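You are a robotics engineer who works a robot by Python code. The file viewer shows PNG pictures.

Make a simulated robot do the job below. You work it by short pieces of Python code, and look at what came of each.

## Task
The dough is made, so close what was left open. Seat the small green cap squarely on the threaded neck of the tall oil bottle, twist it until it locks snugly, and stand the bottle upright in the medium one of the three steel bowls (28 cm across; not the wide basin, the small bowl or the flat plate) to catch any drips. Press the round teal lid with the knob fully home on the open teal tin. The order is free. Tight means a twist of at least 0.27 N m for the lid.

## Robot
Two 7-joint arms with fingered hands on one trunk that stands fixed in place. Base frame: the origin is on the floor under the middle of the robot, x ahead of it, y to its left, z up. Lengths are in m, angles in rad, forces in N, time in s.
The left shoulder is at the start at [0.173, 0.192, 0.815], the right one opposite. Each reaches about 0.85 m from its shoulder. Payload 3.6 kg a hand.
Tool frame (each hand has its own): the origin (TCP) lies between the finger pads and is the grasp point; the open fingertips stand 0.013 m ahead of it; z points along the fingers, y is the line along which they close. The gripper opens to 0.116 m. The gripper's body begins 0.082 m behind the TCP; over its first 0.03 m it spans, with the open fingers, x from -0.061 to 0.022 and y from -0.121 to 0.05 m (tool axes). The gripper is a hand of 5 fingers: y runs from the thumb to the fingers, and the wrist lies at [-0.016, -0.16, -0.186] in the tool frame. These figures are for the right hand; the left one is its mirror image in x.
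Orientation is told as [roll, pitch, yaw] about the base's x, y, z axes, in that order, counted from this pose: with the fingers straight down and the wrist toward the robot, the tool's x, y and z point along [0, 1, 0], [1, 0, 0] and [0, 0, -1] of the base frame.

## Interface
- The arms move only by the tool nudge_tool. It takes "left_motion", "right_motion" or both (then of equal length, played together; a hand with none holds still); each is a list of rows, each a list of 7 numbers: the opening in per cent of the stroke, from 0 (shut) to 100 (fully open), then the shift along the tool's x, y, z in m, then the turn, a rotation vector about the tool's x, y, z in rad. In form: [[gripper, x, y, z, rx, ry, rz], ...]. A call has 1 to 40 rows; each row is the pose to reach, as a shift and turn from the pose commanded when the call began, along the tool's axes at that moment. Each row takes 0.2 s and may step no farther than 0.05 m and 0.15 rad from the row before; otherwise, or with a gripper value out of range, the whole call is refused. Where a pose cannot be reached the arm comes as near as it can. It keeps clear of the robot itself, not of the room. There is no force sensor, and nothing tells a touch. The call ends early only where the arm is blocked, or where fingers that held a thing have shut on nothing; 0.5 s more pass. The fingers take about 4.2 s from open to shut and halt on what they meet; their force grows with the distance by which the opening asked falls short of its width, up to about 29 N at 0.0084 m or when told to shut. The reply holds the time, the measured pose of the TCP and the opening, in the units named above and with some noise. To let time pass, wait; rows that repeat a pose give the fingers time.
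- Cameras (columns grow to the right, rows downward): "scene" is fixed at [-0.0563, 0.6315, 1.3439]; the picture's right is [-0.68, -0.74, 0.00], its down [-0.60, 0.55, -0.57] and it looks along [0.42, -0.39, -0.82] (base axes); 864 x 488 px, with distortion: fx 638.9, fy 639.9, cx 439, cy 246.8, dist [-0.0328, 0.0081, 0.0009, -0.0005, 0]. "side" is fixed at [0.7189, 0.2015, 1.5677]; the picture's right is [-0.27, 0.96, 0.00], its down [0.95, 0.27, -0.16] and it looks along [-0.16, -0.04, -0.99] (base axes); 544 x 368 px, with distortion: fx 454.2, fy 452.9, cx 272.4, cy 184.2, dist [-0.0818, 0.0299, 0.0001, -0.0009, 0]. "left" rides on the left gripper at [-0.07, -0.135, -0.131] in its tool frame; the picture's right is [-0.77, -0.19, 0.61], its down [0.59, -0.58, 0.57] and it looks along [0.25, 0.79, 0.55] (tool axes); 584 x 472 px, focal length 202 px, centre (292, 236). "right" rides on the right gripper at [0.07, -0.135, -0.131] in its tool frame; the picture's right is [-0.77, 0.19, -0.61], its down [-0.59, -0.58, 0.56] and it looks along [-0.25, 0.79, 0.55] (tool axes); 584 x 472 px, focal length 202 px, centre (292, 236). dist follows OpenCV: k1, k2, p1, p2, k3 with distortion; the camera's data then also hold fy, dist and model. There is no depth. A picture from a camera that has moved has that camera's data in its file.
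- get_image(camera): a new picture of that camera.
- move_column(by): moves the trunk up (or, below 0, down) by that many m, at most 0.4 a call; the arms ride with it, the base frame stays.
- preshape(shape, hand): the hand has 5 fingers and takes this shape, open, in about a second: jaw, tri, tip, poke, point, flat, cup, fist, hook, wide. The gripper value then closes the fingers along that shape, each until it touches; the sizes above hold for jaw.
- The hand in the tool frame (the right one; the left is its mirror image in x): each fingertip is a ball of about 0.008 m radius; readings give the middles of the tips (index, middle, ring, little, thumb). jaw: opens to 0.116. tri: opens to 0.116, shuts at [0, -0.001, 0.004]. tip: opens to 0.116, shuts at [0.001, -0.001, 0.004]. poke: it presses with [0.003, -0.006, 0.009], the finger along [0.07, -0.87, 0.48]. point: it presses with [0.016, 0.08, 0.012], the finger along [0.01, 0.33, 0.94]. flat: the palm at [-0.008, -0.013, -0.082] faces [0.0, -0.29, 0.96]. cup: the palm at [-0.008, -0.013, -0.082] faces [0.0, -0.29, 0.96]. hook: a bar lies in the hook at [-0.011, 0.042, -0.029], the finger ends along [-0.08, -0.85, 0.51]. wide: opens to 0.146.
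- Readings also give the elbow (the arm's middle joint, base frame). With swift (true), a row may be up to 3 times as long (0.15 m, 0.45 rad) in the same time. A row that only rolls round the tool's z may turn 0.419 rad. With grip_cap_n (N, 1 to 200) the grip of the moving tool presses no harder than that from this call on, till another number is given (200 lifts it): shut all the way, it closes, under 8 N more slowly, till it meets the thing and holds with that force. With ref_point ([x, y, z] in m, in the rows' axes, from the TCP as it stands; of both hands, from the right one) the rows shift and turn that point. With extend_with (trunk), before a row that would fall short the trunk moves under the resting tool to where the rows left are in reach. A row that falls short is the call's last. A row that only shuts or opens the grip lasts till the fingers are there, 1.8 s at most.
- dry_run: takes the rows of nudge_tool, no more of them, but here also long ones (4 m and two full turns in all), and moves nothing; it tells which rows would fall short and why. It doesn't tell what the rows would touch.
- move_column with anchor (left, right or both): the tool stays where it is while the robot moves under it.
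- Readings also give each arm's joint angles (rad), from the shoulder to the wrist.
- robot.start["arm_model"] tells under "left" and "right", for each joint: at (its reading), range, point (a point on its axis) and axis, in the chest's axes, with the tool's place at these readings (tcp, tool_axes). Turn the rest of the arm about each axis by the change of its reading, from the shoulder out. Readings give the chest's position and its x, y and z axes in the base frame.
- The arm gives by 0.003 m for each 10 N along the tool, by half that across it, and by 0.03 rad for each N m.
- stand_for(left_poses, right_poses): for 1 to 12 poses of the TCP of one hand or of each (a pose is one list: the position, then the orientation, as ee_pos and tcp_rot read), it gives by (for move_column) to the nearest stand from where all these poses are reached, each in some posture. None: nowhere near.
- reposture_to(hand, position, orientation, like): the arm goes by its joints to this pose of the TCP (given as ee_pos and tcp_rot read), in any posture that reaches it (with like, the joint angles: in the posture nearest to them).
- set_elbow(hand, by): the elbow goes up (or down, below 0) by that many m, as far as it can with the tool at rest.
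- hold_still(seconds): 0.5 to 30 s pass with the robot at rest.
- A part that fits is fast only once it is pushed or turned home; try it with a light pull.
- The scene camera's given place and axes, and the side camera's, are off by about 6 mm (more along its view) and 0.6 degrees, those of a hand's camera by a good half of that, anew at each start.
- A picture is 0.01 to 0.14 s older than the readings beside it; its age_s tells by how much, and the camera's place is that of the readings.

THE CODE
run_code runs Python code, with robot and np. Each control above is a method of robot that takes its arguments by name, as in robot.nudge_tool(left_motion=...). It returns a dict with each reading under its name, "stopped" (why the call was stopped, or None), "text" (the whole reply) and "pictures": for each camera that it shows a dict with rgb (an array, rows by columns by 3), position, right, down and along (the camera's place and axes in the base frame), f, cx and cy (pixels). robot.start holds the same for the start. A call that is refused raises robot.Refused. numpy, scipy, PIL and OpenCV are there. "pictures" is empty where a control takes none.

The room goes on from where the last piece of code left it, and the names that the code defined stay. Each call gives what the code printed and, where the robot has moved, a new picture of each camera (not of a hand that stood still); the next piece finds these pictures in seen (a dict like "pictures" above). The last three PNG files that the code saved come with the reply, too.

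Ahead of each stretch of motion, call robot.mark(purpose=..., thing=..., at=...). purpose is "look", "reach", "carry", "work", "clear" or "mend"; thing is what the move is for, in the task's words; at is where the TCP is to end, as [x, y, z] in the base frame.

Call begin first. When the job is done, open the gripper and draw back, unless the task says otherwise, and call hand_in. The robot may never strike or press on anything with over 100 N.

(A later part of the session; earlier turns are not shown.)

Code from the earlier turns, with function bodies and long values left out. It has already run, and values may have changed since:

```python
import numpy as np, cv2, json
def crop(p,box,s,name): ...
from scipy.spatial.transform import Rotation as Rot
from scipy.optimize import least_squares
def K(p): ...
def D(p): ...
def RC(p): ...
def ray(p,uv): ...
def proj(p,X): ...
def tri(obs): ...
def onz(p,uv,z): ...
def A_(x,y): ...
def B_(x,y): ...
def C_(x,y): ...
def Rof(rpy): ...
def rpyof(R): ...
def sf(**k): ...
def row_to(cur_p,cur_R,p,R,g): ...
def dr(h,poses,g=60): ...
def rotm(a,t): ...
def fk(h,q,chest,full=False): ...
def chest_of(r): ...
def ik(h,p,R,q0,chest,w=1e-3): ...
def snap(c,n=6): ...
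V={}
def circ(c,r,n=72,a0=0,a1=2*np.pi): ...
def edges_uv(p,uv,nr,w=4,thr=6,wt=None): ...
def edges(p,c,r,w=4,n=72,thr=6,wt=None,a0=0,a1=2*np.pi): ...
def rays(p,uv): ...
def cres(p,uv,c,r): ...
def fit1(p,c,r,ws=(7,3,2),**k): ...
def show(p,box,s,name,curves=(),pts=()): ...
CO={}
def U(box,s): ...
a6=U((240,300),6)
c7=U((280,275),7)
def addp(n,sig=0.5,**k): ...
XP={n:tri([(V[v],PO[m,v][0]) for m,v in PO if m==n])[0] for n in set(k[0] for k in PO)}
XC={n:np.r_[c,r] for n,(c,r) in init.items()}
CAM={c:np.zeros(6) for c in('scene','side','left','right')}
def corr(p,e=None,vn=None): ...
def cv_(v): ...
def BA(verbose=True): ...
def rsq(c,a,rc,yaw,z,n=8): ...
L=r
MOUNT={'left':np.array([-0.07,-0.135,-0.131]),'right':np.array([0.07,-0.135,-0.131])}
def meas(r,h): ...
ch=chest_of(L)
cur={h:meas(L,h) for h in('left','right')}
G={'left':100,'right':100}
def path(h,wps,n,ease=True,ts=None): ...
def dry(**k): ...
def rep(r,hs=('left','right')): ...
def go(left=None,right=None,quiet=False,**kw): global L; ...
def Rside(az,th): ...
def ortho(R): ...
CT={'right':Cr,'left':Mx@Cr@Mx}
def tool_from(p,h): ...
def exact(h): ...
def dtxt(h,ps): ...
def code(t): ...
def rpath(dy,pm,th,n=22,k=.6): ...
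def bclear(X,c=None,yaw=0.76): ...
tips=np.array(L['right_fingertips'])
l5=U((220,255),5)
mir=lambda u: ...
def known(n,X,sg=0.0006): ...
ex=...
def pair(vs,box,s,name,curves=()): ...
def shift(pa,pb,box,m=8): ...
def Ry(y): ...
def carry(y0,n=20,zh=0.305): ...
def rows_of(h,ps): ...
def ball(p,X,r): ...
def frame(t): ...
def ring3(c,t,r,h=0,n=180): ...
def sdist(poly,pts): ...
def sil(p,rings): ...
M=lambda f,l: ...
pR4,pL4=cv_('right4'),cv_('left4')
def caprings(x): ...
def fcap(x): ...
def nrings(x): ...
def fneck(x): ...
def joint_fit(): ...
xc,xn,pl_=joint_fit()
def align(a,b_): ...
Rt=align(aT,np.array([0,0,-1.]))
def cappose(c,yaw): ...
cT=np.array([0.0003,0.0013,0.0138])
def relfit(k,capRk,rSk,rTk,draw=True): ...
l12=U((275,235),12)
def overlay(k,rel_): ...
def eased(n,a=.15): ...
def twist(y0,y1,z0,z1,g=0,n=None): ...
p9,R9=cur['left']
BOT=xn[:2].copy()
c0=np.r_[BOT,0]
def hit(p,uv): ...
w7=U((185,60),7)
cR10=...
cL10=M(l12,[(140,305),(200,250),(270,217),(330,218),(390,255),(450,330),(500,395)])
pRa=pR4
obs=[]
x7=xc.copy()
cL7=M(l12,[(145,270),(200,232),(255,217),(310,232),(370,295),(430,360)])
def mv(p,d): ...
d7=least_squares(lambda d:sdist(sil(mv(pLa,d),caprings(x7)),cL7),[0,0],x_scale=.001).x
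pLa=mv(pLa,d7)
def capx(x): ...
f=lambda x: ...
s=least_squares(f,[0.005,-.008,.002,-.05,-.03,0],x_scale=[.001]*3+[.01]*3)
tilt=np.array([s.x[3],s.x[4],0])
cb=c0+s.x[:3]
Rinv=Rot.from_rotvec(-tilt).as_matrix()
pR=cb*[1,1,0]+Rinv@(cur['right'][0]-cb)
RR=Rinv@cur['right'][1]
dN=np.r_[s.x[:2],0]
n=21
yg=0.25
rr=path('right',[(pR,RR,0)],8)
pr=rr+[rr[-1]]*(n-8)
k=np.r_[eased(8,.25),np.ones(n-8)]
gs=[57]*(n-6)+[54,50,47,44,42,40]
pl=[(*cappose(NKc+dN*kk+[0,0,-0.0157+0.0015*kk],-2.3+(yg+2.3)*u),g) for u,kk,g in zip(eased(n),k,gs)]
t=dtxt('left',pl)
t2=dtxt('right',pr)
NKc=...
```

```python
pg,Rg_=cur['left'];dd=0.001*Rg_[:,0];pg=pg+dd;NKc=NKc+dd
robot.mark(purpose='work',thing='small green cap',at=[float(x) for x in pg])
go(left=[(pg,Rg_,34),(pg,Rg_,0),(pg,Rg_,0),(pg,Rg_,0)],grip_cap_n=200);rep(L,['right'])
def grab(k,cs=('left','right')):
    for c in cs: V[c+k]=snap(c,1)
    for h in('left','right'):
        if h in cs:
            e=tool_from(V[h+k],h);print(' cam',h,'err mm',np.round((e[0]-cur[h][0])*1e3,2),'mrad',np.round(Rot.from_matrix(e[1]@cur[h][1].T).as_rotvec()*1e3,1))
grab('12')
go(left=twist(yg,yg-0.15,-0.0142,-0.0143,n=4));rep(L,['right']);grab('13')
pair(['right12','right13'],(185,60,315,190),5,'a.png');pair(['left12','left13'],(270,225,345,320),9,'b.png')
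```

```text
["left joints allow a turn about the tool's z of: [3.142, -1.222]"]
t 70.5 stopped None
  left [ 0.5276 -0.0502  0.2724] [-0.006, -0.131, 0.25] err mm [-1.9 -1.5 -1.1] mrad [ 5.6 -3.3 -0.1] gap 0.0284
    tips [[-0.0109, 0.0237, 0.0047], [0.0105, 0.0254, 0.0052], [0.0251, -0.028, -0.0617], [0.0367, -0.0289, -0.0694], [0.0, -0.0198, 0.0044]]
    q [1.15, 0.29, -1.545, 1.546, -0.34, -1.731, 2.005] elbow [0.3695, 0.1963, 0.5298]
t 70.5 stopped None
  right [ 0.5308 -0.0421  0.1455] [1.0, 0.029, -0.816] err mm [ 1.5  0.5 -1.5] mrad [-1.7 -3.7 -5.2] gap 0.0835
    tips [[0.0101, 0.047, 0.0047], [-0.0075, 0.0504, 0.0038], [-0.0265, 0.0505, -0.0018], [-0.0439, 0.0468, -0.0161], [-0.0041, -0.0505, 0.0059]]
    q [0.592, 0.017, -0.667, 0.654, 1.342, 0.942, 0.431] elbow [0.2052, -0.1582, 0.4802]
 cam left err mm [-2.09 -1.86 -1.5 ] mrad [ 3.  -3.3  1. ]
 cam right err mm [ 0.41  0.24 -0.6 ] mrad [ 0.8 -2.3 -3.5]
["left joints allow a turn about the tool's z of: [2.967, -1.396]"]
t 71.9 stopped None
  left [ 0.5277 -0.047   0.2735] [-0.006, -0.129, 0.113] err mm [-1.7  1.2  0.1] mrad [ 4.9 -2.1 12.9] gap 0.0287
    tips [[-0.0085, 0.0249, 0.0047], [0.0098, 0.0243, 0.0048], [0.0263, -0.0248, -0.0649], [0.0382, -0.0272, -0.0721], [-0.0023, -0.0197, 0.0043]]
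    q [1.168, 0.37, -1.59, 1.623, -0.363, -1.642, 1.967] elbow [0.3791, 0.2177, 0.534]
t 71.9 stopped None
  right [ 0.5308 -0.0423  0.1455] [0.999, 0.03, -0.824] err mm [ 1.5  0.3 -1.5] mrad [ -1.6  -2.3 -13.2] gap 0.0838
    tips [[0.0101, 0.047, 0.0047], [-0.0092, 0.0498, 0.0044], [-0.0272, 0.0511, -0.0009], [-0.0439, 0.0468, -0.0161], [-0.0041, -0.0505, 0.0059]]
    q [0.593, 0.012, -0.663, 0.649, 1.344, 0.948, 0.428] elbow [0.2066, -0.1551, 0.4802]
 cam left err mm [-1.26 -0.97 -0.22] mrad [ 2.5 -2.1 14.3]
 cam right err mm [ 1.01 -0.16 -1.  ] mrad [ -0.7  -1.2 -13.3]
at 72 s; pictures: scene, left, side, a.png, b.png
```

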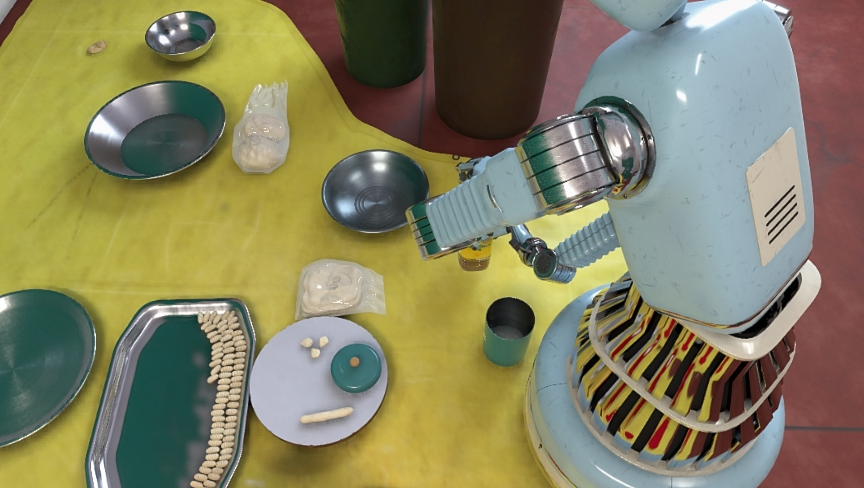

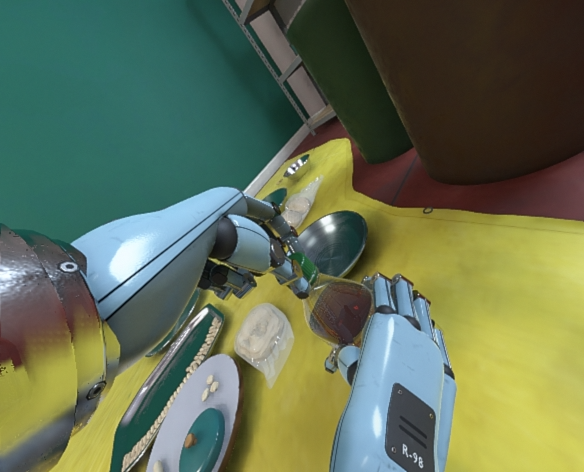

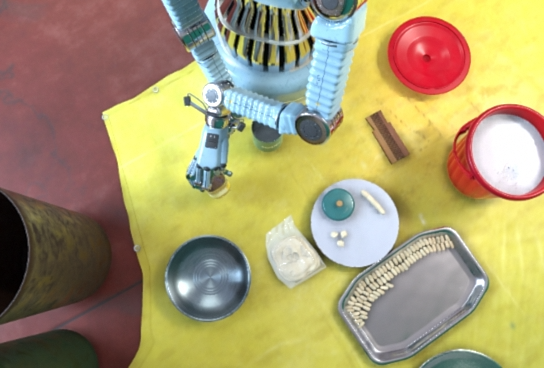

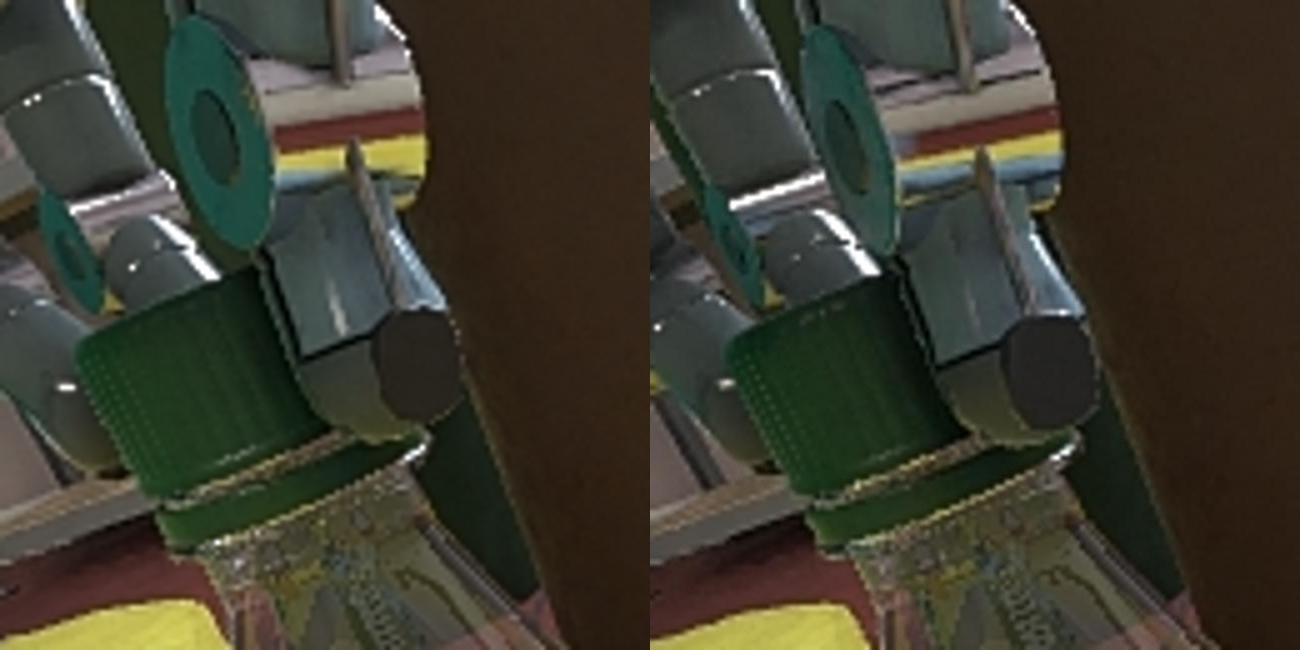

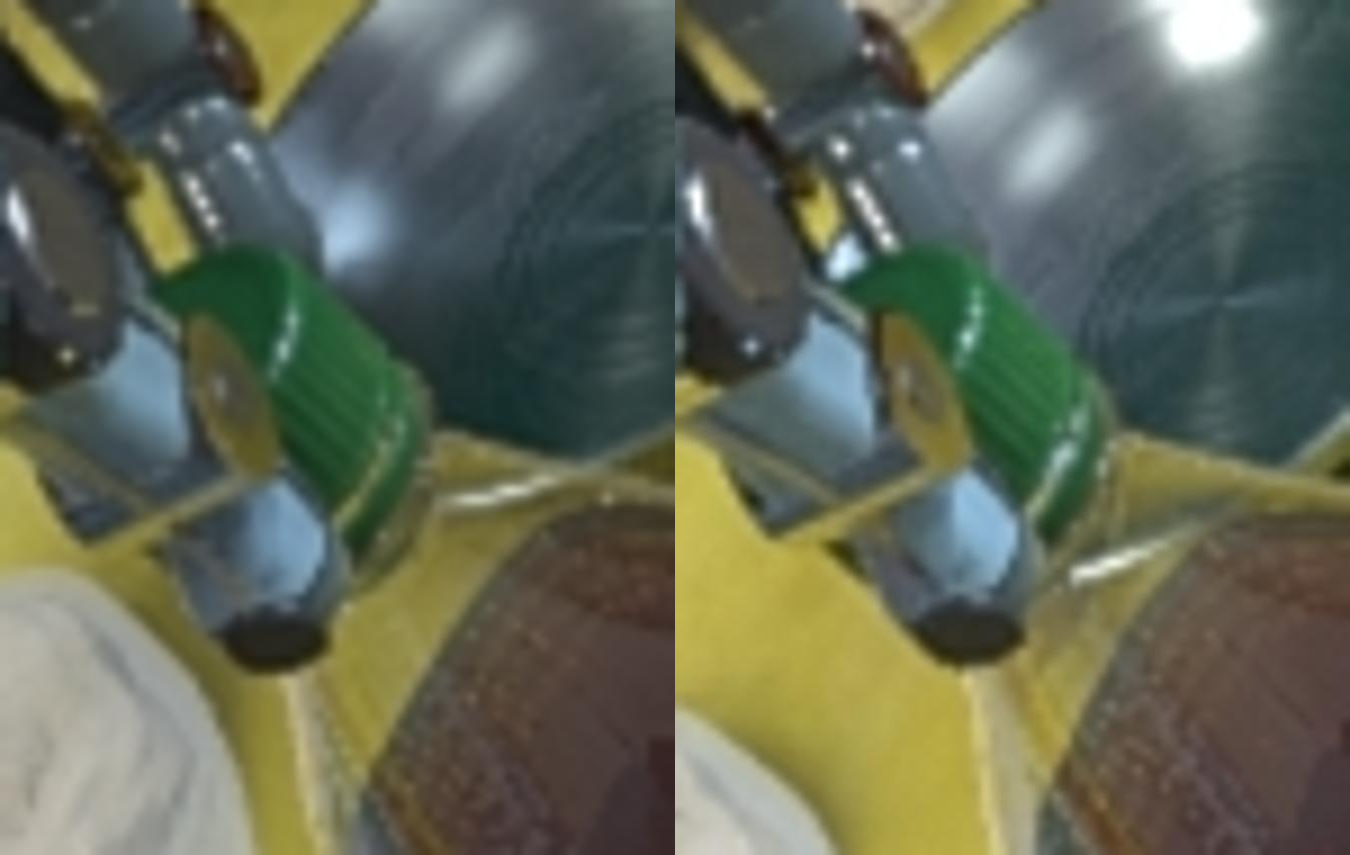

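```python
BOT=BOT+dN[:2]+[0.002,-0.001]
pr0,Rr0=cur['right'];pl0,Rl0=cur['left']
for az,th,pp in((1.6,.6,[0.47,-0.19,0.27]),(1.9,.7,[0.44,-0.19,0.27]),(2.0,.9,[0.42,-0.19,0.27]),(2.1,.9,[0.42,-0.17,0.25])):
    R=Rside(az,th);q=dict(V['right13']);q['position']=np.array(pp)+R@MOUNT['right'];q['right'],q['down'],q['along']=(R@CT['right']).T
    R1=Rside(1.2,.6)
    ps=path('right',[(pr0-0.085*R1[:,2],R1,100),(pp,R,100)],16)
    print(az,th,proj(q,[XC['tin'][:3]]),q['position'],dtxt('right',ps)[:150],round(min(min(bclear(p+R_@t) for t in tips) for p,R_,g in ps)-.008,3))
BW=np.array([0.8375,0.0145]);offc=NKc[:2]-BOT;print('cmd offset',offc)
def bpose(xy,dz,yaw): return cappose(np.r_[xy,NKc[2]-0.0143+dz],yaw)
tgt=BW+[0.001,0.001]
ps=path('left',[(*bpose(NKc[:2],.03,.1),0),(*bpose([.62,-.03],.095,.02),0),(*bpose([.79,.008],.085,-.13),0),(*bpose(tgt,.025,-.15),0),(*bpose(tgt,0,-.15),0)],25)
print(dtxt('left',ps),ik('left',*bpose(tgt,0,-.15),np.array([1.3,0,-1,.6,0,-.3,1]),ch))
```

```text
1.6 0.6 [[ 86.9819 469.3644]] [ 0.3371 -0.2625  0.4017] every row is in reach 0.011
1.9 0.7 [[129.4314 353.3539]] [ 0.3301 -0.2858  0.4079] every row is in reach 0.012
2.0 0.9 [[123.5363 304.5489]] [ 0.3083 -0.2704  0.4161] every row is in reach 0.012
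2.1 0.9 [[137.2041 289.7389]] [ 0.3169 -0.2611  0.3961] every row is in reach 0.012
cmd offset [-0.     0.003]
every row is in reach (array([ 1.342 ,  0.272 , -0.7788,  0.6121, -0.2693, -0.3758,  1.2232]), np.float64(2.07015711578937e-06), np.float64(6.95925847095396e-06))
at 72 s; pictures: scene, side
```

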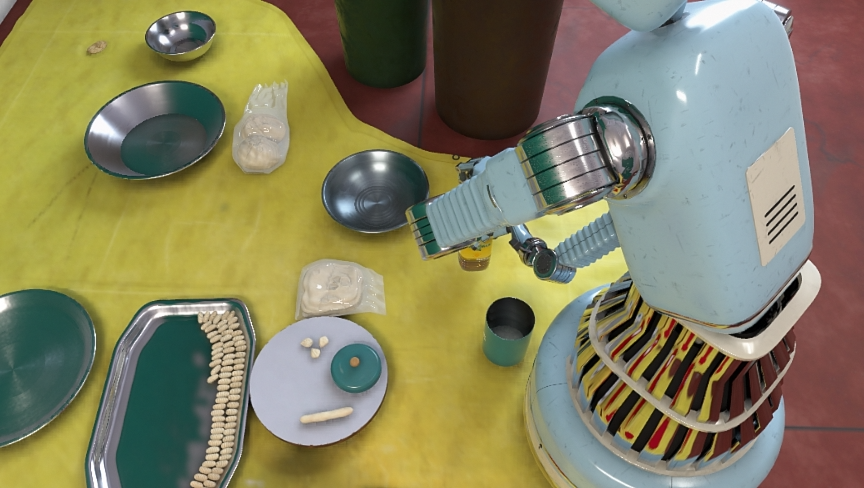

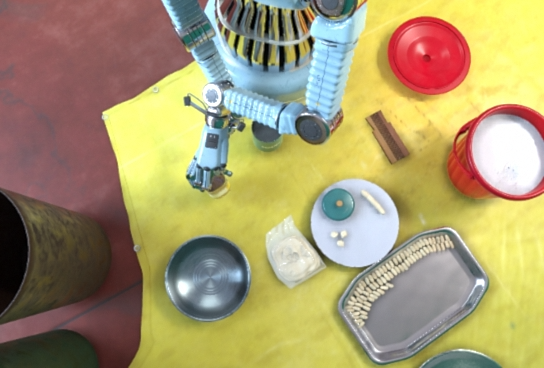

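```python
R1=Rside(1.15,.58);Rp=Rside(1.9,.7);pp=np.array([0.44,-0.19,0.21])
G['right']=100
rr=path('right',[(pr0-0.075*np.array([np.cos(1.15),np.sin(1.15),0])+[0,0,.02],R1,100),(pp,Rp,100)],15)
G['right']=0
pr=[(pr0,Rr0,100)]+rr
up=[(pl0+[0,0,0.025*u],Rl0,0) for u in eased(7,.4)]
pl=[(pl0,Rl0,0)]*(len(pr)-7)+up
print(round(min(min(bclear(p+R_@t,yaw=.82) for t in tips) for p,R_,g in pr)-.008,3),min(np.linalg.norm(a[0]+a[1]@MOUNT['left']-b_[0]-b_[1]@MOUNT['right']) for a,b_ in zip(pl,pr)))
t=dtxt('right',pr);print(t)
if 'every row' in t:
    robot.mark(purpose='carry',thing='tall oil bottle',at=[float(x) for x in bpose(tgt,0.002,-.15)[0]])
    go(left=pl,right=pr);grab('14')
    pair(['left13','left14'],(270,225,345,320),9,'b.png')
```

```text
0.01 0.09753846173500363
every row is in reach
["left joints allow a turn about the tool's z of: [3.316, -1.222]", "right joints allow a turn about the tool's z of: [0.524, -0.349]"]
t 77.5 stopped None
  left [ 0.5285 -0.0484  0.2984] [-0.007, -0.123, 0.103] err mm [-0.9 -0.2  0. ] mrad [3.3 3.8 2.8] gap 0.0275
    tips [[-0.0102, 0.0237, 0.0047], [0.0091, 0.0248, 0.0048], [0.0263, -0.0248, -0.0649], [0.0382, -0.0272, -0.0721], [0.0006, -0.0199, 0.0045]]
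    q [1.199, 0.407, -1.581, 1.737, -0.333, -1.698, 1.929] elbow [0.3878, 0.2248, 0.5418]
  right [ 0.4399 -0.1888  0.2081] [0.872, -0.001, 0.324] err mm [-0.1  1.2 -1.9] mrad [ 1.5 -0.6 -5.2] gap 0.116
    tips [[0.0086, 0.0659, 0.0048], [-0.0086, 0.066, 0.0043], [-0.0268, 0.0664, 0.0001], [-0.0445, 0.0641, -0.0178], [0.0, -0.0673, 0.0042]]
    q [0.693, 1.012, -1.346, 1.157, 0.686, 0.791, 1.086] elbow [0.2625, -0.4217, 0.5913]
 cam left err mm [ 0.24  0.86 -0.64] mrad [-0.3  2.7  1.9]
 cam right err mm [-1.14  2.25 -0.44] mrad [ 1.7  0.6 -3.3]
at 78 s; pictures: scene, right, left, side, b.png
```

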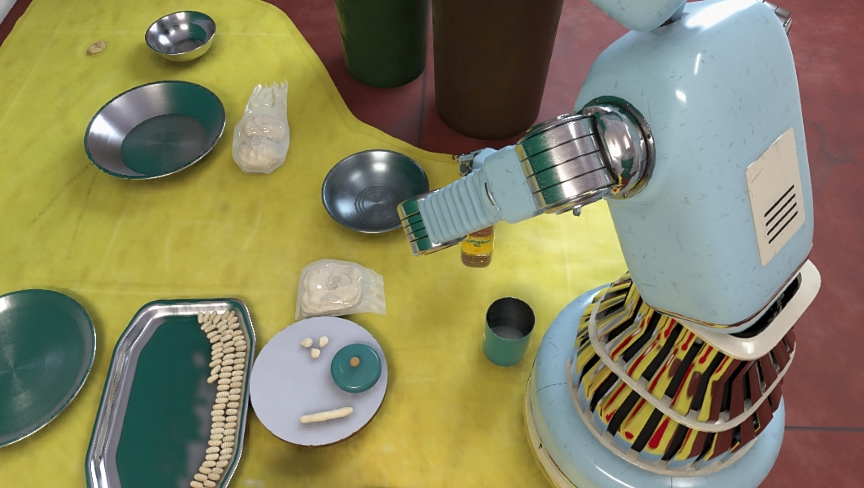

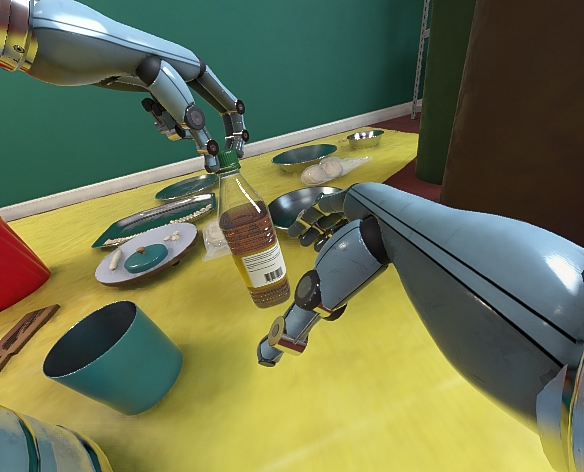

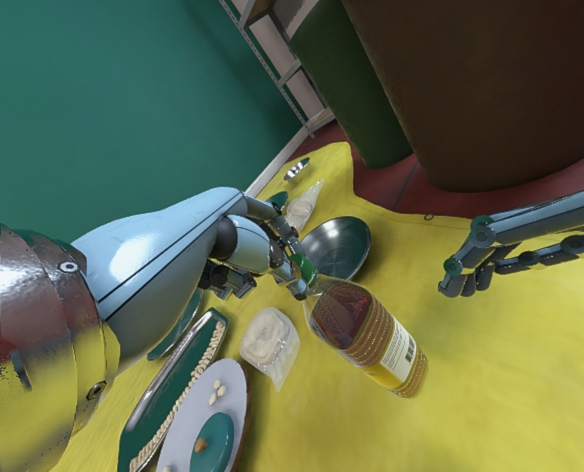

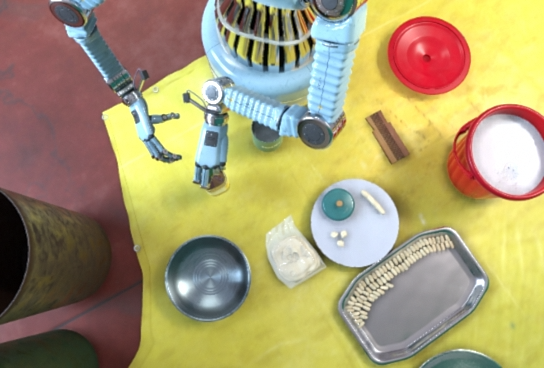

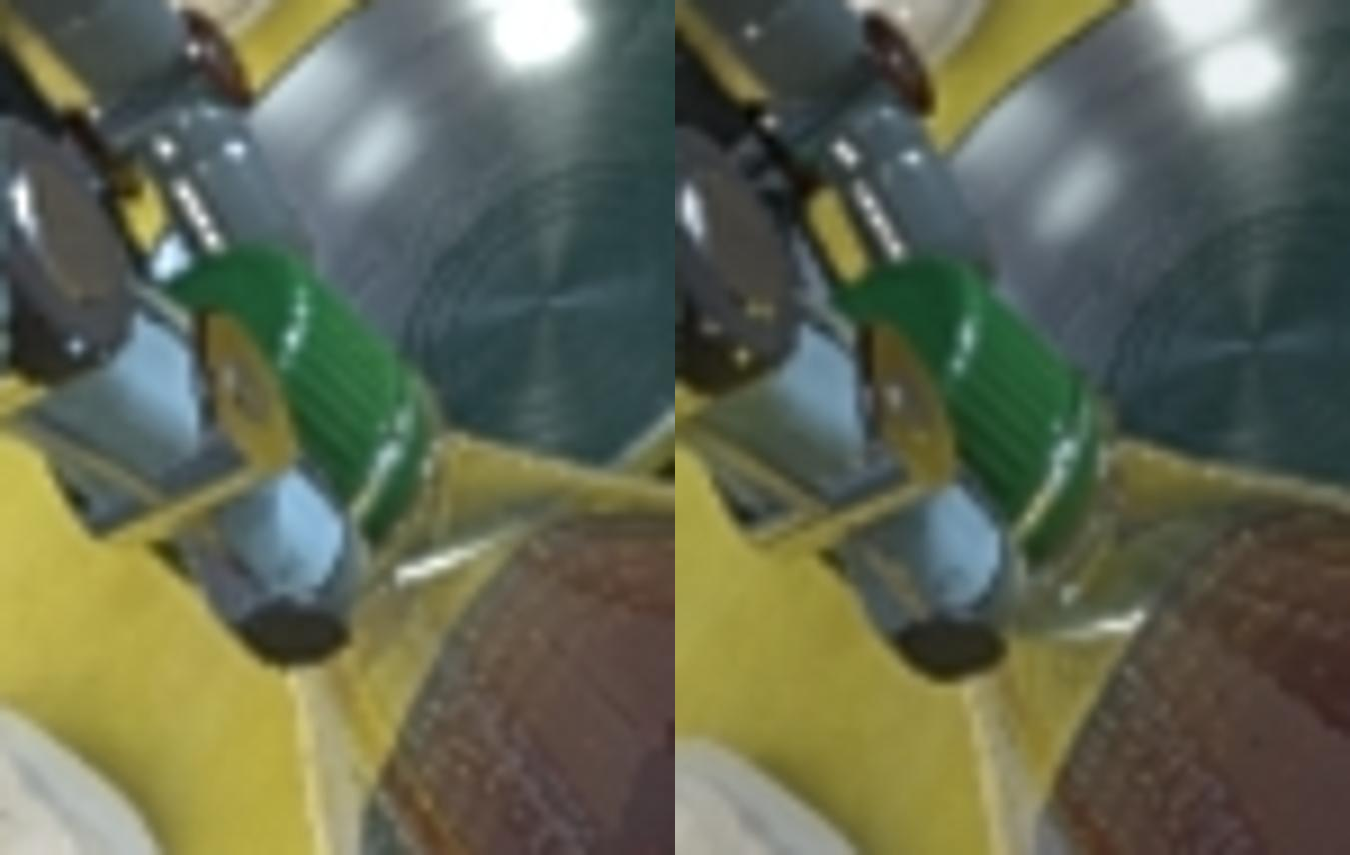

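```python
T=tool_from(V['left14'],'left');cc=T[0]+T[1]@(cT+[0,.0015,.001]);print(cc)
def botcurves(cc,yaw,t=(0,0)):
    F=frame(t);o=np.zeros(3)
    return [cc+(rsq(o,a,.02,yaw,z)-[0,0,.258])@F.T for a,z in((.036,0.005),(.038,.183))]+[cc+circ([0,0,z],.0178)@F.T for z in(0,.0177)]
cs=botcurves(cc,.76)
show(cv_('right14'),(195,135,315,320),5,'a.png',cs);show(cv_('left14'),(280,240,440,410),5,'b.png',cs);show(cv_('scene4')|{'rgb':seen['scene']['rgb']},(445,205,510,280),10,'c.png',cs)
```

```text
[ 0.5342 -0.0468  0.2834]
at 78 s; pictures: a.png, b.png, c.png
```

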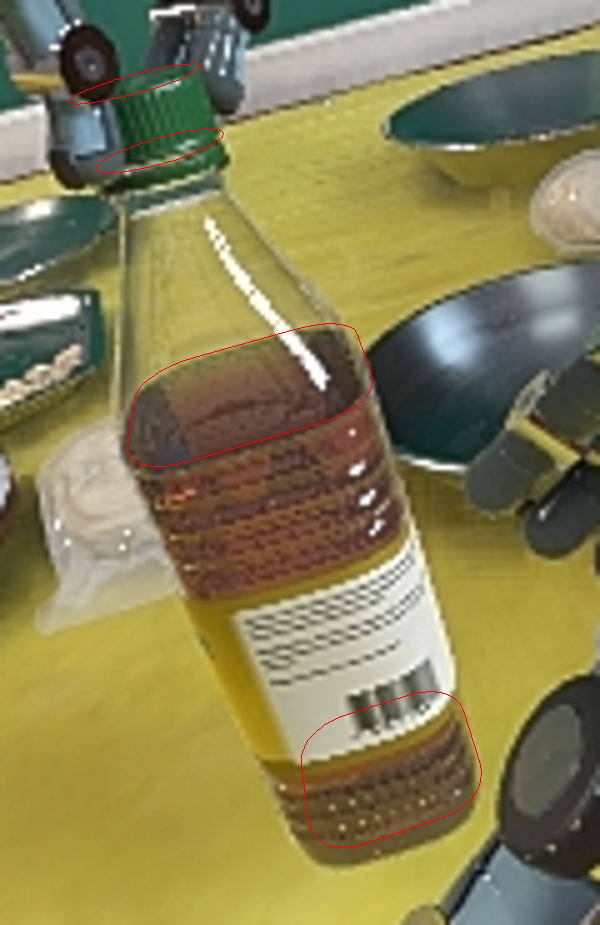

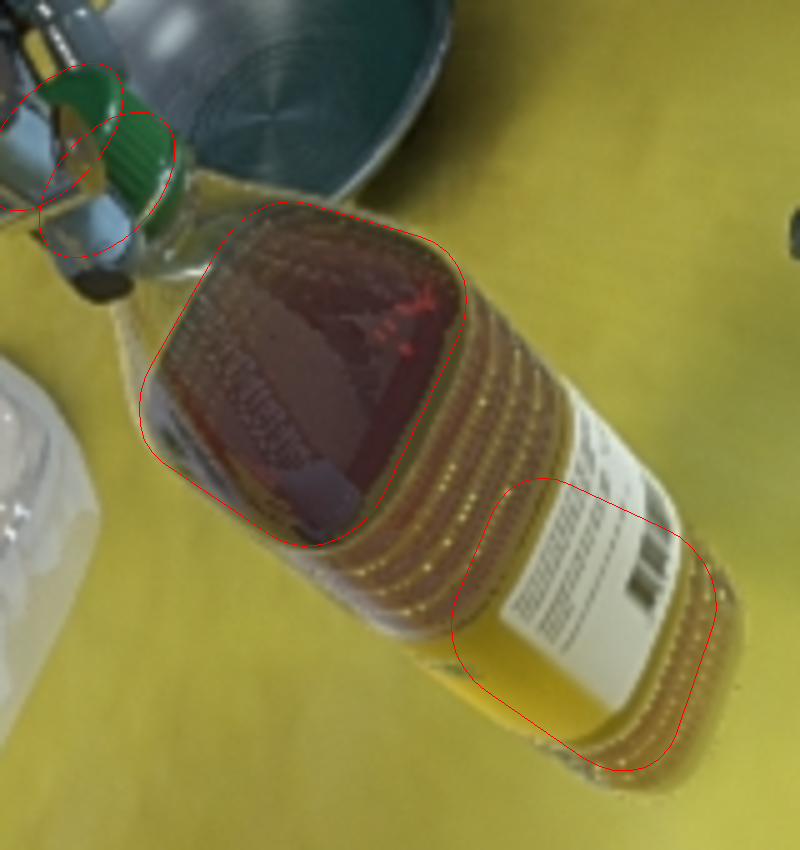

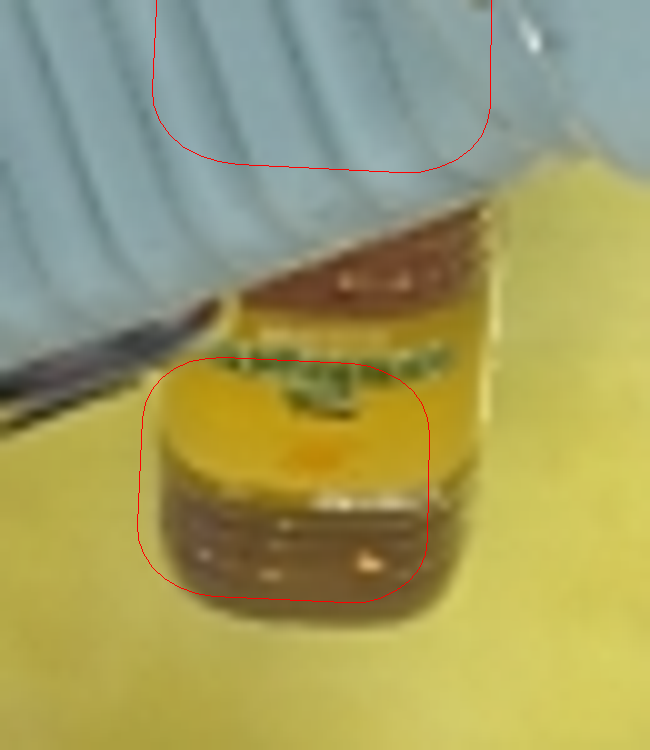

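```python
def bpose(xy,dz,yaw,pit=-0.03):
    R=Rof([0,pit,yaw])@Rt;return np.r_[xy,NKc[2]-0.0143+dz]-R@cT,R
tgt=BW+[-0.001,0.0]
ps=path('left',[(*bpose([.545,-.046],.065,.09,-.01),0),(*bpose([.64,-.027],.10,.01),0),(*bpose([.78,.003],.092,-.11),0),(*bpose(tgt-[.006,.001],.04,-.15),0),(*bpose(tgt,0.012,-.15),0)],21)
ps=ps[:-1]+[(*bpose(tgt,z,-.15),0) for z in(0.009,0.006,0.0035,0.002,0.0015)]
print(np.array([p for p,R,g in ps])[:,[0,2]].T)
t=dtxt('left',ps);print(t)
if 'every row' in t:
    go(left=ps);grab('15',('left','right','scene','side'))
    T=tool_from(V['left15'],'left');cc=T[0]+T[1]@(cT+[0,.0015,.000]);print(cc)
    cs=botcurves(cc,.51)+[circ(XC['bowl'][:3],XC['bowl'][3])]
    show(cv_('right15'),(255,100,365,245),6,'a.png',cs);show(cv_('left15'),(260,220,500,450),4,'b.png',cs);show(cv_('scene15'),(310,110,440,245),7,'c.png',cs)
```

```text
[[0.5297 0.531  0.5341 0.5401 0.5516 0.5726 0.5986 0.6251 0.6493 0.6744
  0.7    0.7254 0.7495 0.7714 0.7916 0.811  0.8236 0.8292 0.8319 0.8329
  0.8331 0.8331 0.8331 0.8331 0.8331]
 [0.301  0.3091 0.3217 0.3358 0.3473 0.3588 0.3677 0.3727 0.3732 0.3727
  0.3718 0.3704 0.3684 0.366  0.3589 0.3405 0.3212 0.3067 0.2951 0.2878
  0.2823 0.2793 0.2768 0.2753 0.2748]]
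every row is in reach
["left joints allow a turn about the tool's z of: [0.349, -0.349]"]
t 82.8 stopped None
  left [0.8321 0.0124 0.2774] [-0.009, -0.155, -0.149] err mm [-1.  -2.5  2.6] mrad [1.9 1.2 0.6] gap 0.0275
    tips [[-0.0102, 0.0237, 0.0047], [0.0091, 0.0248, 0.0048], [0.0263, -0.0248, -0.0649], [0.0382, -0.0272, -0.0721], [0.0006, -0.0199, 0.0045]]
    q [1.475, 0.37, -1.381, 0.656, -0.236, -0.449, 1.808] elbow [0.4546, 0.1866, 0.6053]
 cam left err mm [ 0.23 -2.75  1.22] mrad [-0.4  2.4  0.1]
 cam right err mm [-1.16  2.05 -0.38] mrad [ 1.8  0.2 -3.5]
[0.8382 0.0115 0.2628]
at 83 s; pictures: scene, left, side, a.png, b.png, c.png
```

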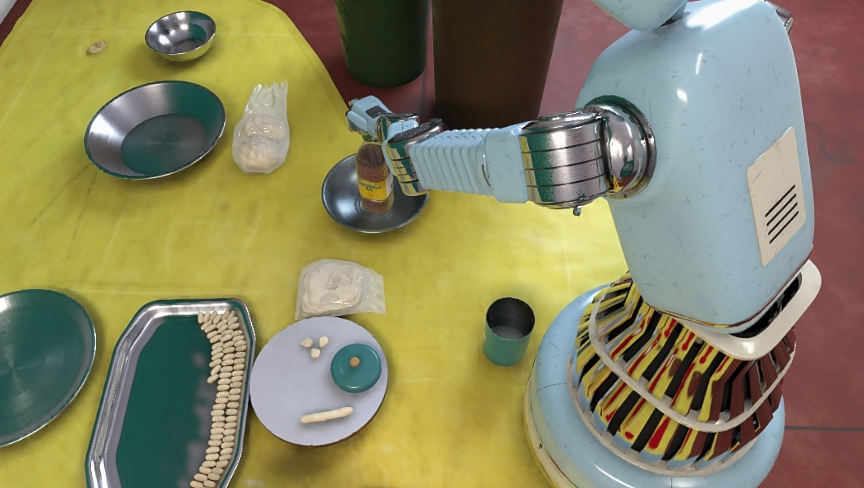

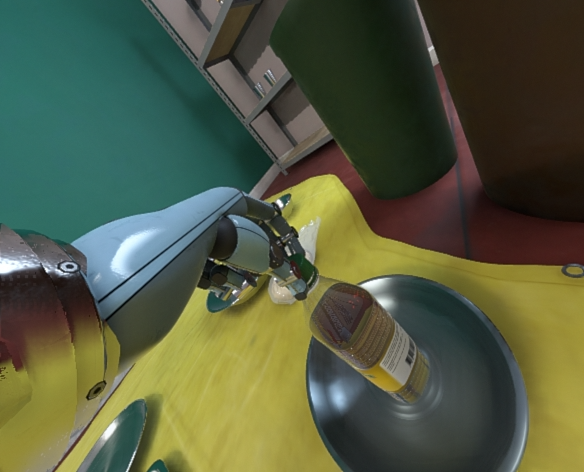

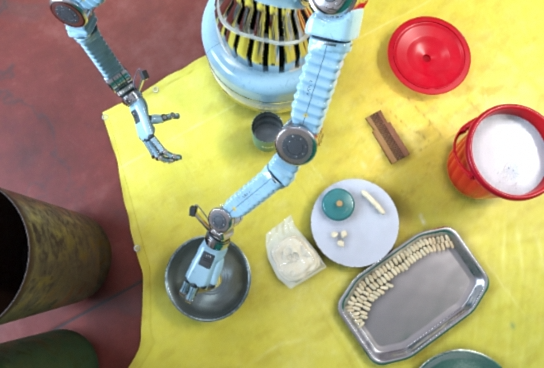

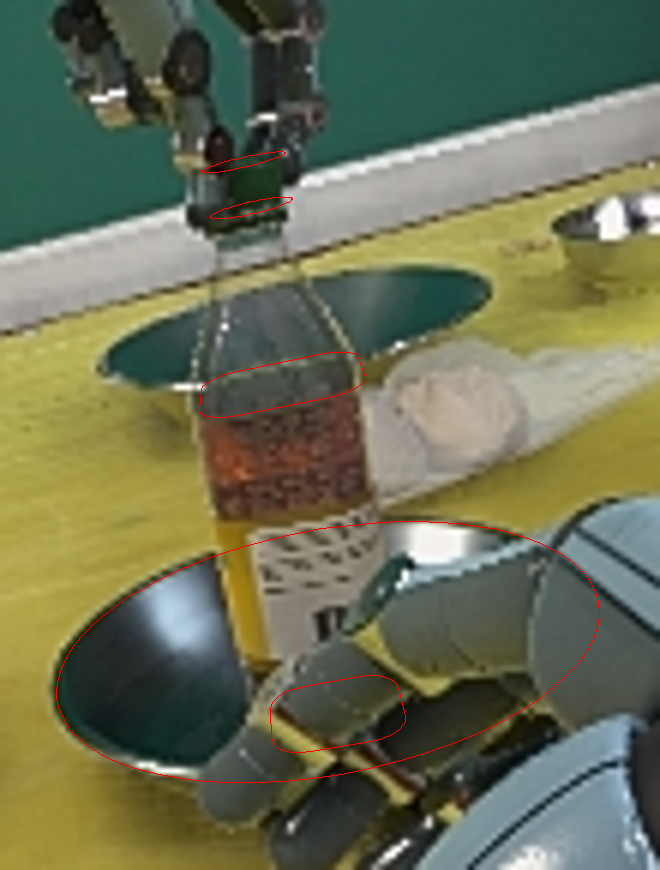

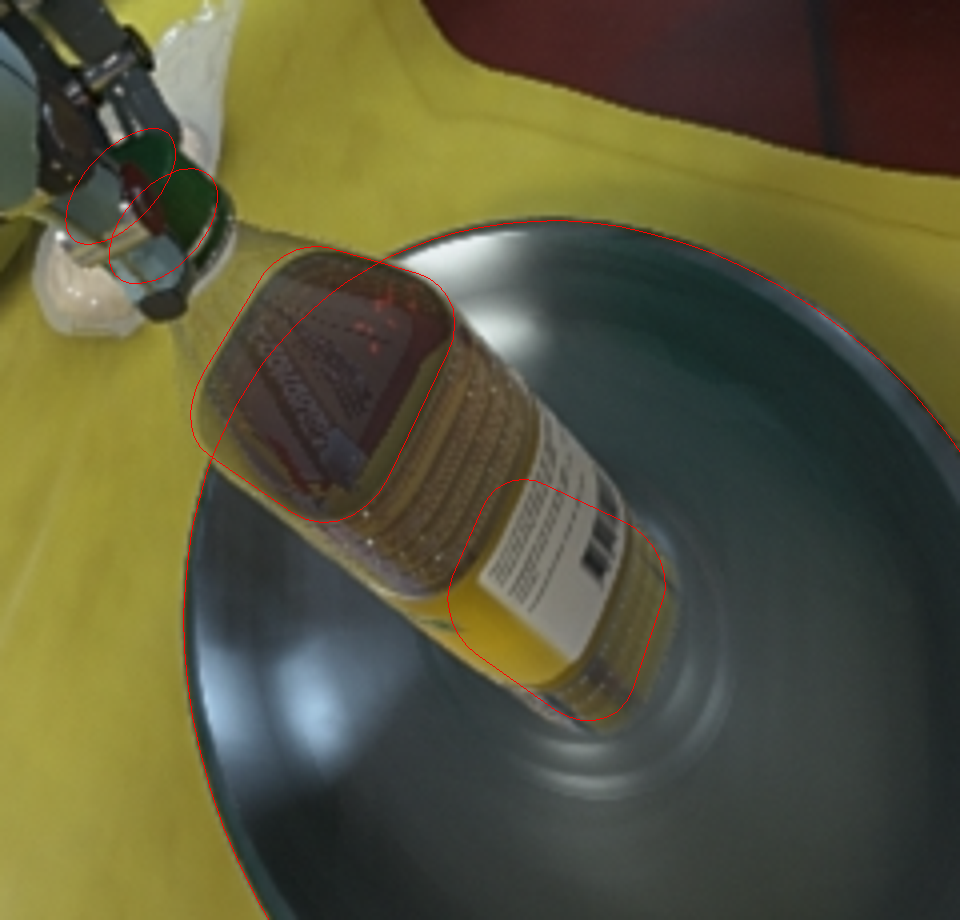

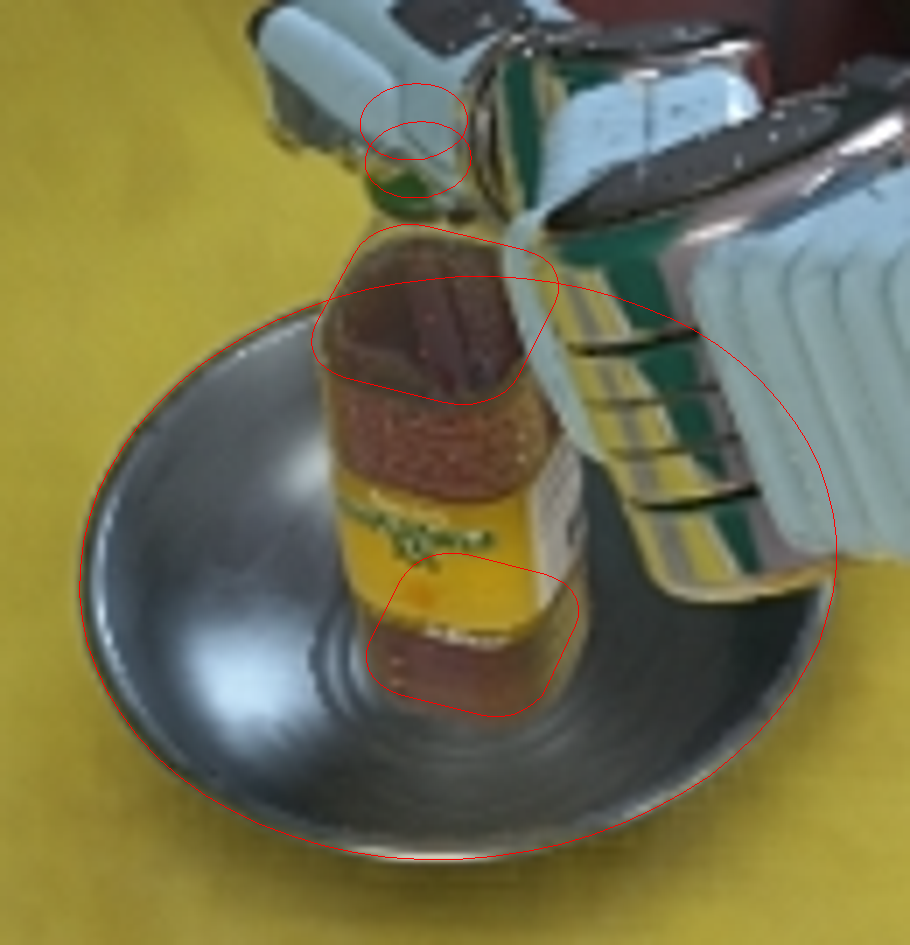

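```python
kb=XP['knob']
for v in('right14','left7','left10','scene15','side14' if 'side14' in V else 'side1'):
    c,r,e=fit1(cv_(v),XC['tin'][:3],XC['tin'][3],ws=(4,2.5,1.5),n=90,thr=8);print(v,c,r,len(e))
    if v in('right14','left7','left10'): CO['tin',v]=e
c,r,e=fit1(cv_('left15'),XC['bowl'][:3],XC['bowl'][3],ws=(3,2),n=120,wt=[.5,.5,-1],thr=15);print('bowl',c,r);CO['bowl','left15']=e
c,r,e=fit1(cv_('right14'),XC['board'][:3],XC['board'][3],ws=(3,1.5),n=120,wt=[0,0,-1],thr=15);CO['board','right14']=e;print(c,r,len(e))
BA(False);print(CAM,XC,XP['knob'])
tn=XC['tin'];kb=XP['knob']
cs=[circ(tn[:3],tn[3]),circ([tn[0],tn[1],.002],tn[3])]
show(cv_('right14'),(30,285,200,425),5,'a.png',cs,CO['tin','right14'])
show(cv_('left10'),(425,160,575,305),6,'b.png',cs,CO['tin','left10'])
prof=[(.0402,.0535),(.053,.0535),(.058,.047),(.062,.007),(.077,.011),(.0815,.008)]
cs=[circ([kb[0],kb[1],z],r) for z,r in prof]
show(cv_('left2'),(185,290,310,465),6,'c.png',cs)
```

```text
right14 [0.3132 0.0733 0.1338] 0.05232470165729346 87
left7 [0.309  0.0672 0.1338] 0.05177091927032198 84
left10 [0.3091 0.0666 0.1338] 0.051851492567606225 87
scene15 [0.3132 0.0674 0.1338] 0.051728409488448375 82
side1 [0.3135 0.0676 0.1338] 0.05165053043530466 89
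bowl [0.8387 0.0134 0.0595] 0.14144518802918118
[0.5272 0.4402 0.0396] 0.15052543032230725 108
{'scene': array([-0.0007,  0.0001, -0.0021, -0.0031,  0.0112,  0.0032]), 'side': array([ 0.0008, -0.0005, -0.0033,  0.0001, -0.0006, -0.0011]), 'left': array([ 0.0006,  0.0028, -0.0055, -0.0018, -0.0019, -0.002 ]), 'right': array([ 0.0005,  0.001 ,  0.0116, -0.0098,  0.001 ,  0.0001])} {'board': array([0.5255, 0.4357, 0.04  , 0.1497]), 'bowl': array([0.8372, 0.0139, 0.0598, 0.1411]), 'tin': array([0.3124, 0.0676, 0.1362, 0.0514])} [0.4834 0.3639 0.0817]
at 83 s; pictures: a.png, b.png, c.png
```

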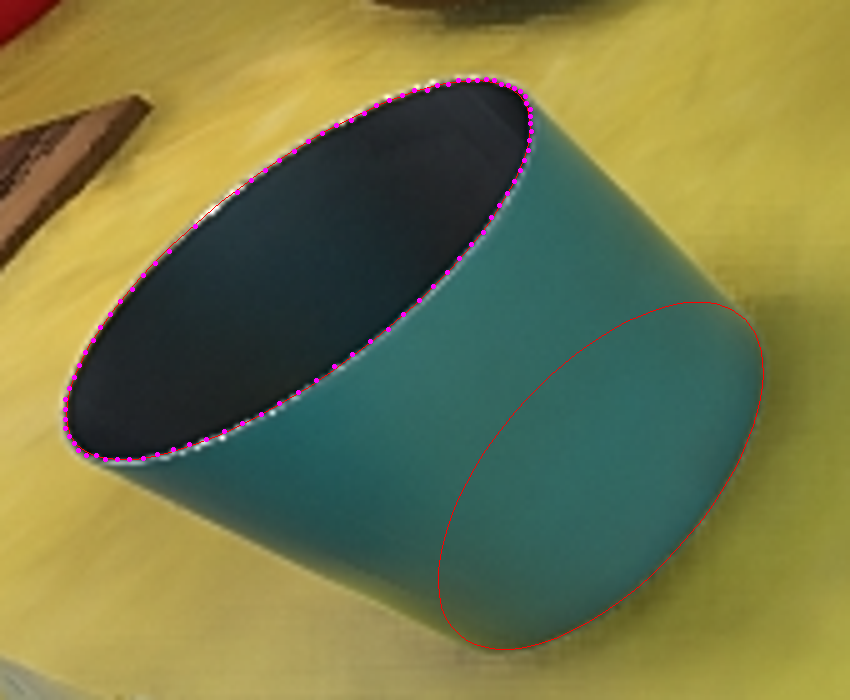

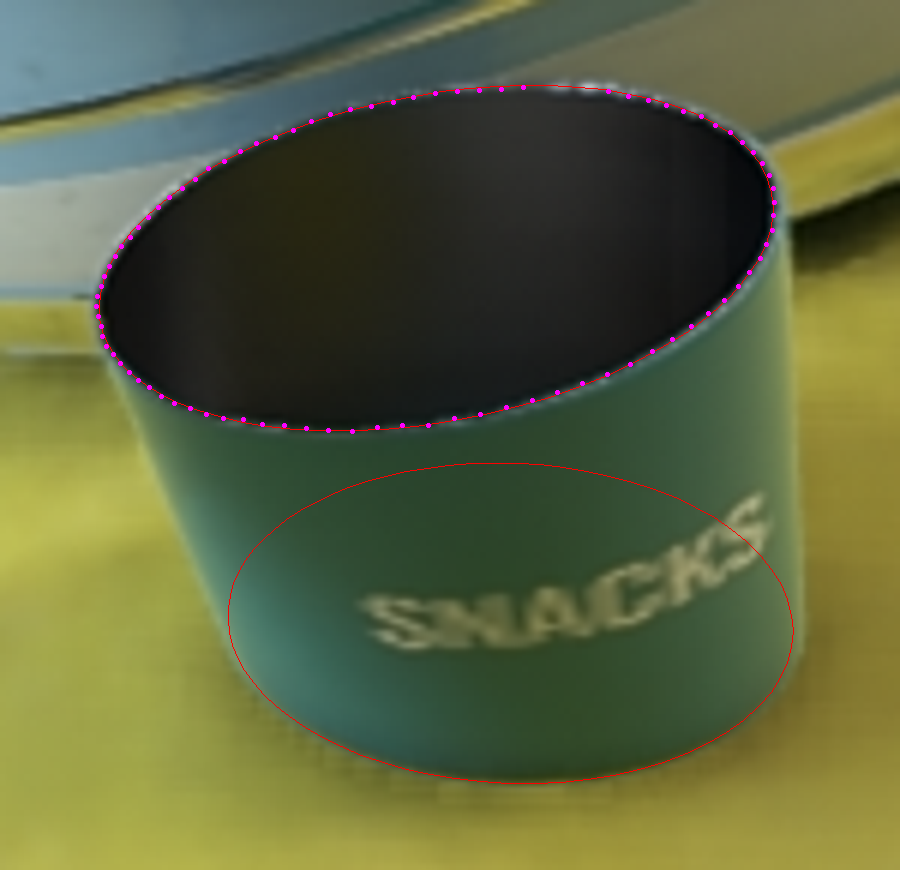

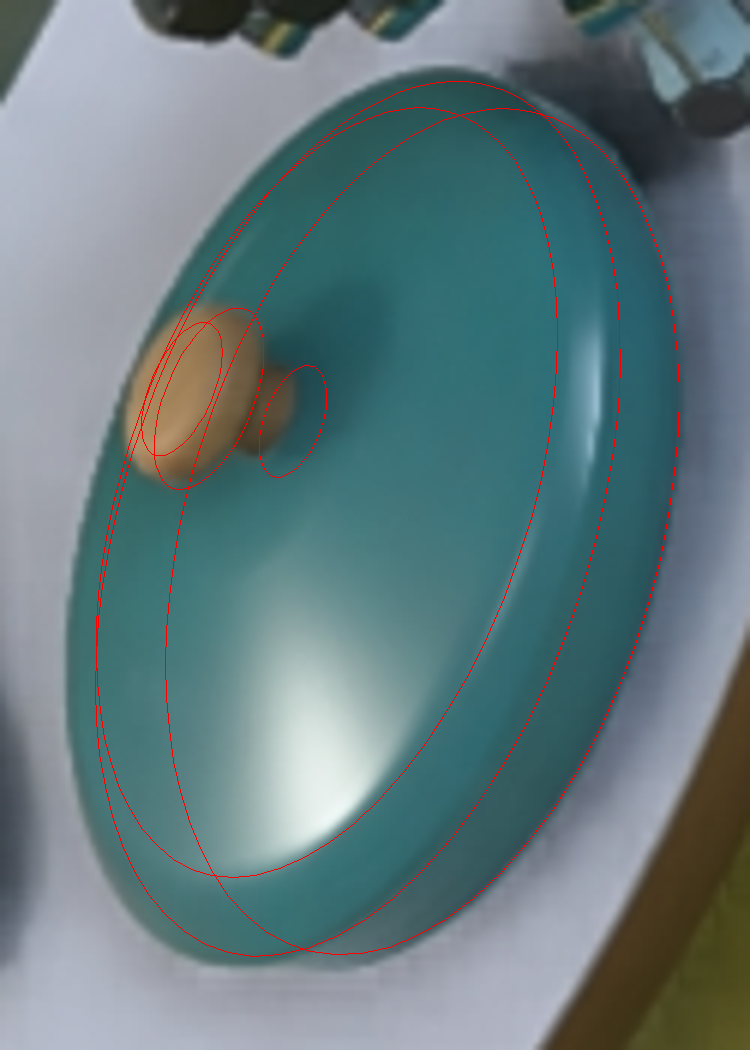

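```python
def sil_edges(p,rings,w=3,n=80,thr=6,wt=None):
    u=sil(p,rings);u=np.vstack([u,u[:1]]);d=np.r_[0,np.cumsum(np.linalg.norm(np.diff(u,axis=0),axis=1))]
    s_=np.linspace(0,d[-1],n,endpoint=False);g=lambda s_:np.c_[np.interp(s_%d[-1],d,u[:,0]),np.interp(s_%d[-1],d,u[:,1])]
    uv=g(s_);t=g(s_+1)-g(s_-1);t/=np.linalg.norm(t,axis=1)[:,None];nr=np.c_[t[:,1],-t[:,0]];nr*=np.sign(((uv-uv.mean(0))*nr).sum(1))[:,None]
    return edges_uv(p,uv,nr,w,thr,wt)
def lidr(c,t,r,h): return [ring3(c,t,r,0),ring3(c,t,r,h-.003),ring3(c,t,r-.001,h-.001),ring3(c,t,r-.003,h)]
x=np.array([kb[0],kb[1],.0545,.017]);vs=('left0','left1','left2','scene0','side0')
for w in(5,2.5):
    E_={v:sil_edges(cv_(v),lidr(np.r_[x[:2],.04],(0,0),x[2],x[3]),w,thr=12,wt=[1,0,0]) for v in vs}
    s=least_squares(lambda x:np.concatenate([sdist(sil(cv_(v),lidr(np.r_[x[:2],.04],(0,0),x[2],x[3])),E_[v]) for v in vs]),x,x_scale=.001,loss='cauchy',f_scale=.5);x=s.x;print(x,np.median(abs(s.fun)))
LID=x.copy()
def knobr(c,t,a,b_,zc): return [ring3(c,t,a*np.cos(u),zc+b_*np.sin(u),60) for u in np.linspace(-1.3,1.3,11)]
l6=U((185,290),6)
KE={'left2':M(l6,[(210,303),(250,315),(263,355),(238,435),(200,472),(160,482),(128,445),(130,385),(165,325)]),'left1':M(l5,[(180,493),(212,505),(222,540),(200,605),(155,630),(122,605),(118,560),(140,510)]),'left0':M(c7,[(577,383),(617,420),(585,463),(544,422)]),'scene0':M(a6,[(689,341),(718,372),(689,403),(660,371)])}
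s=least_squares(lambda k:np.concatenate([sdist(sil(cv_(v),knobr(np.r_[x[:2],.04],(0,0),*k)),KE[v]) for v in KE]),[.011,.005,.038],x_scale=.001);KN=s.x;print(KN,s.fun.std())
cs=lidr(np.r_[x[:2],.04],(0,0),x[2],x[3])[::3]+knobr(np.r_[x[:2],.04],(0,0),*KN)[5:6]+[circ(np.r_[x[:2],.067],.006)]
show(cv_('left2'),(185,290,310,465),6,'c.png',cs)
show(cv_('right14'),(115,235,180,280),14,'b.png',cs)
```

```text
[0.4838 0.3645 0.0545 0.0191] 0.18210163591523978
[0.4838 0.3644 0.0545 0.0191] 0.16816811728121953
[0.011  0.0073 0.0393] 0.3780794604698292
at 83 s; pictures: c.png, b.png
```

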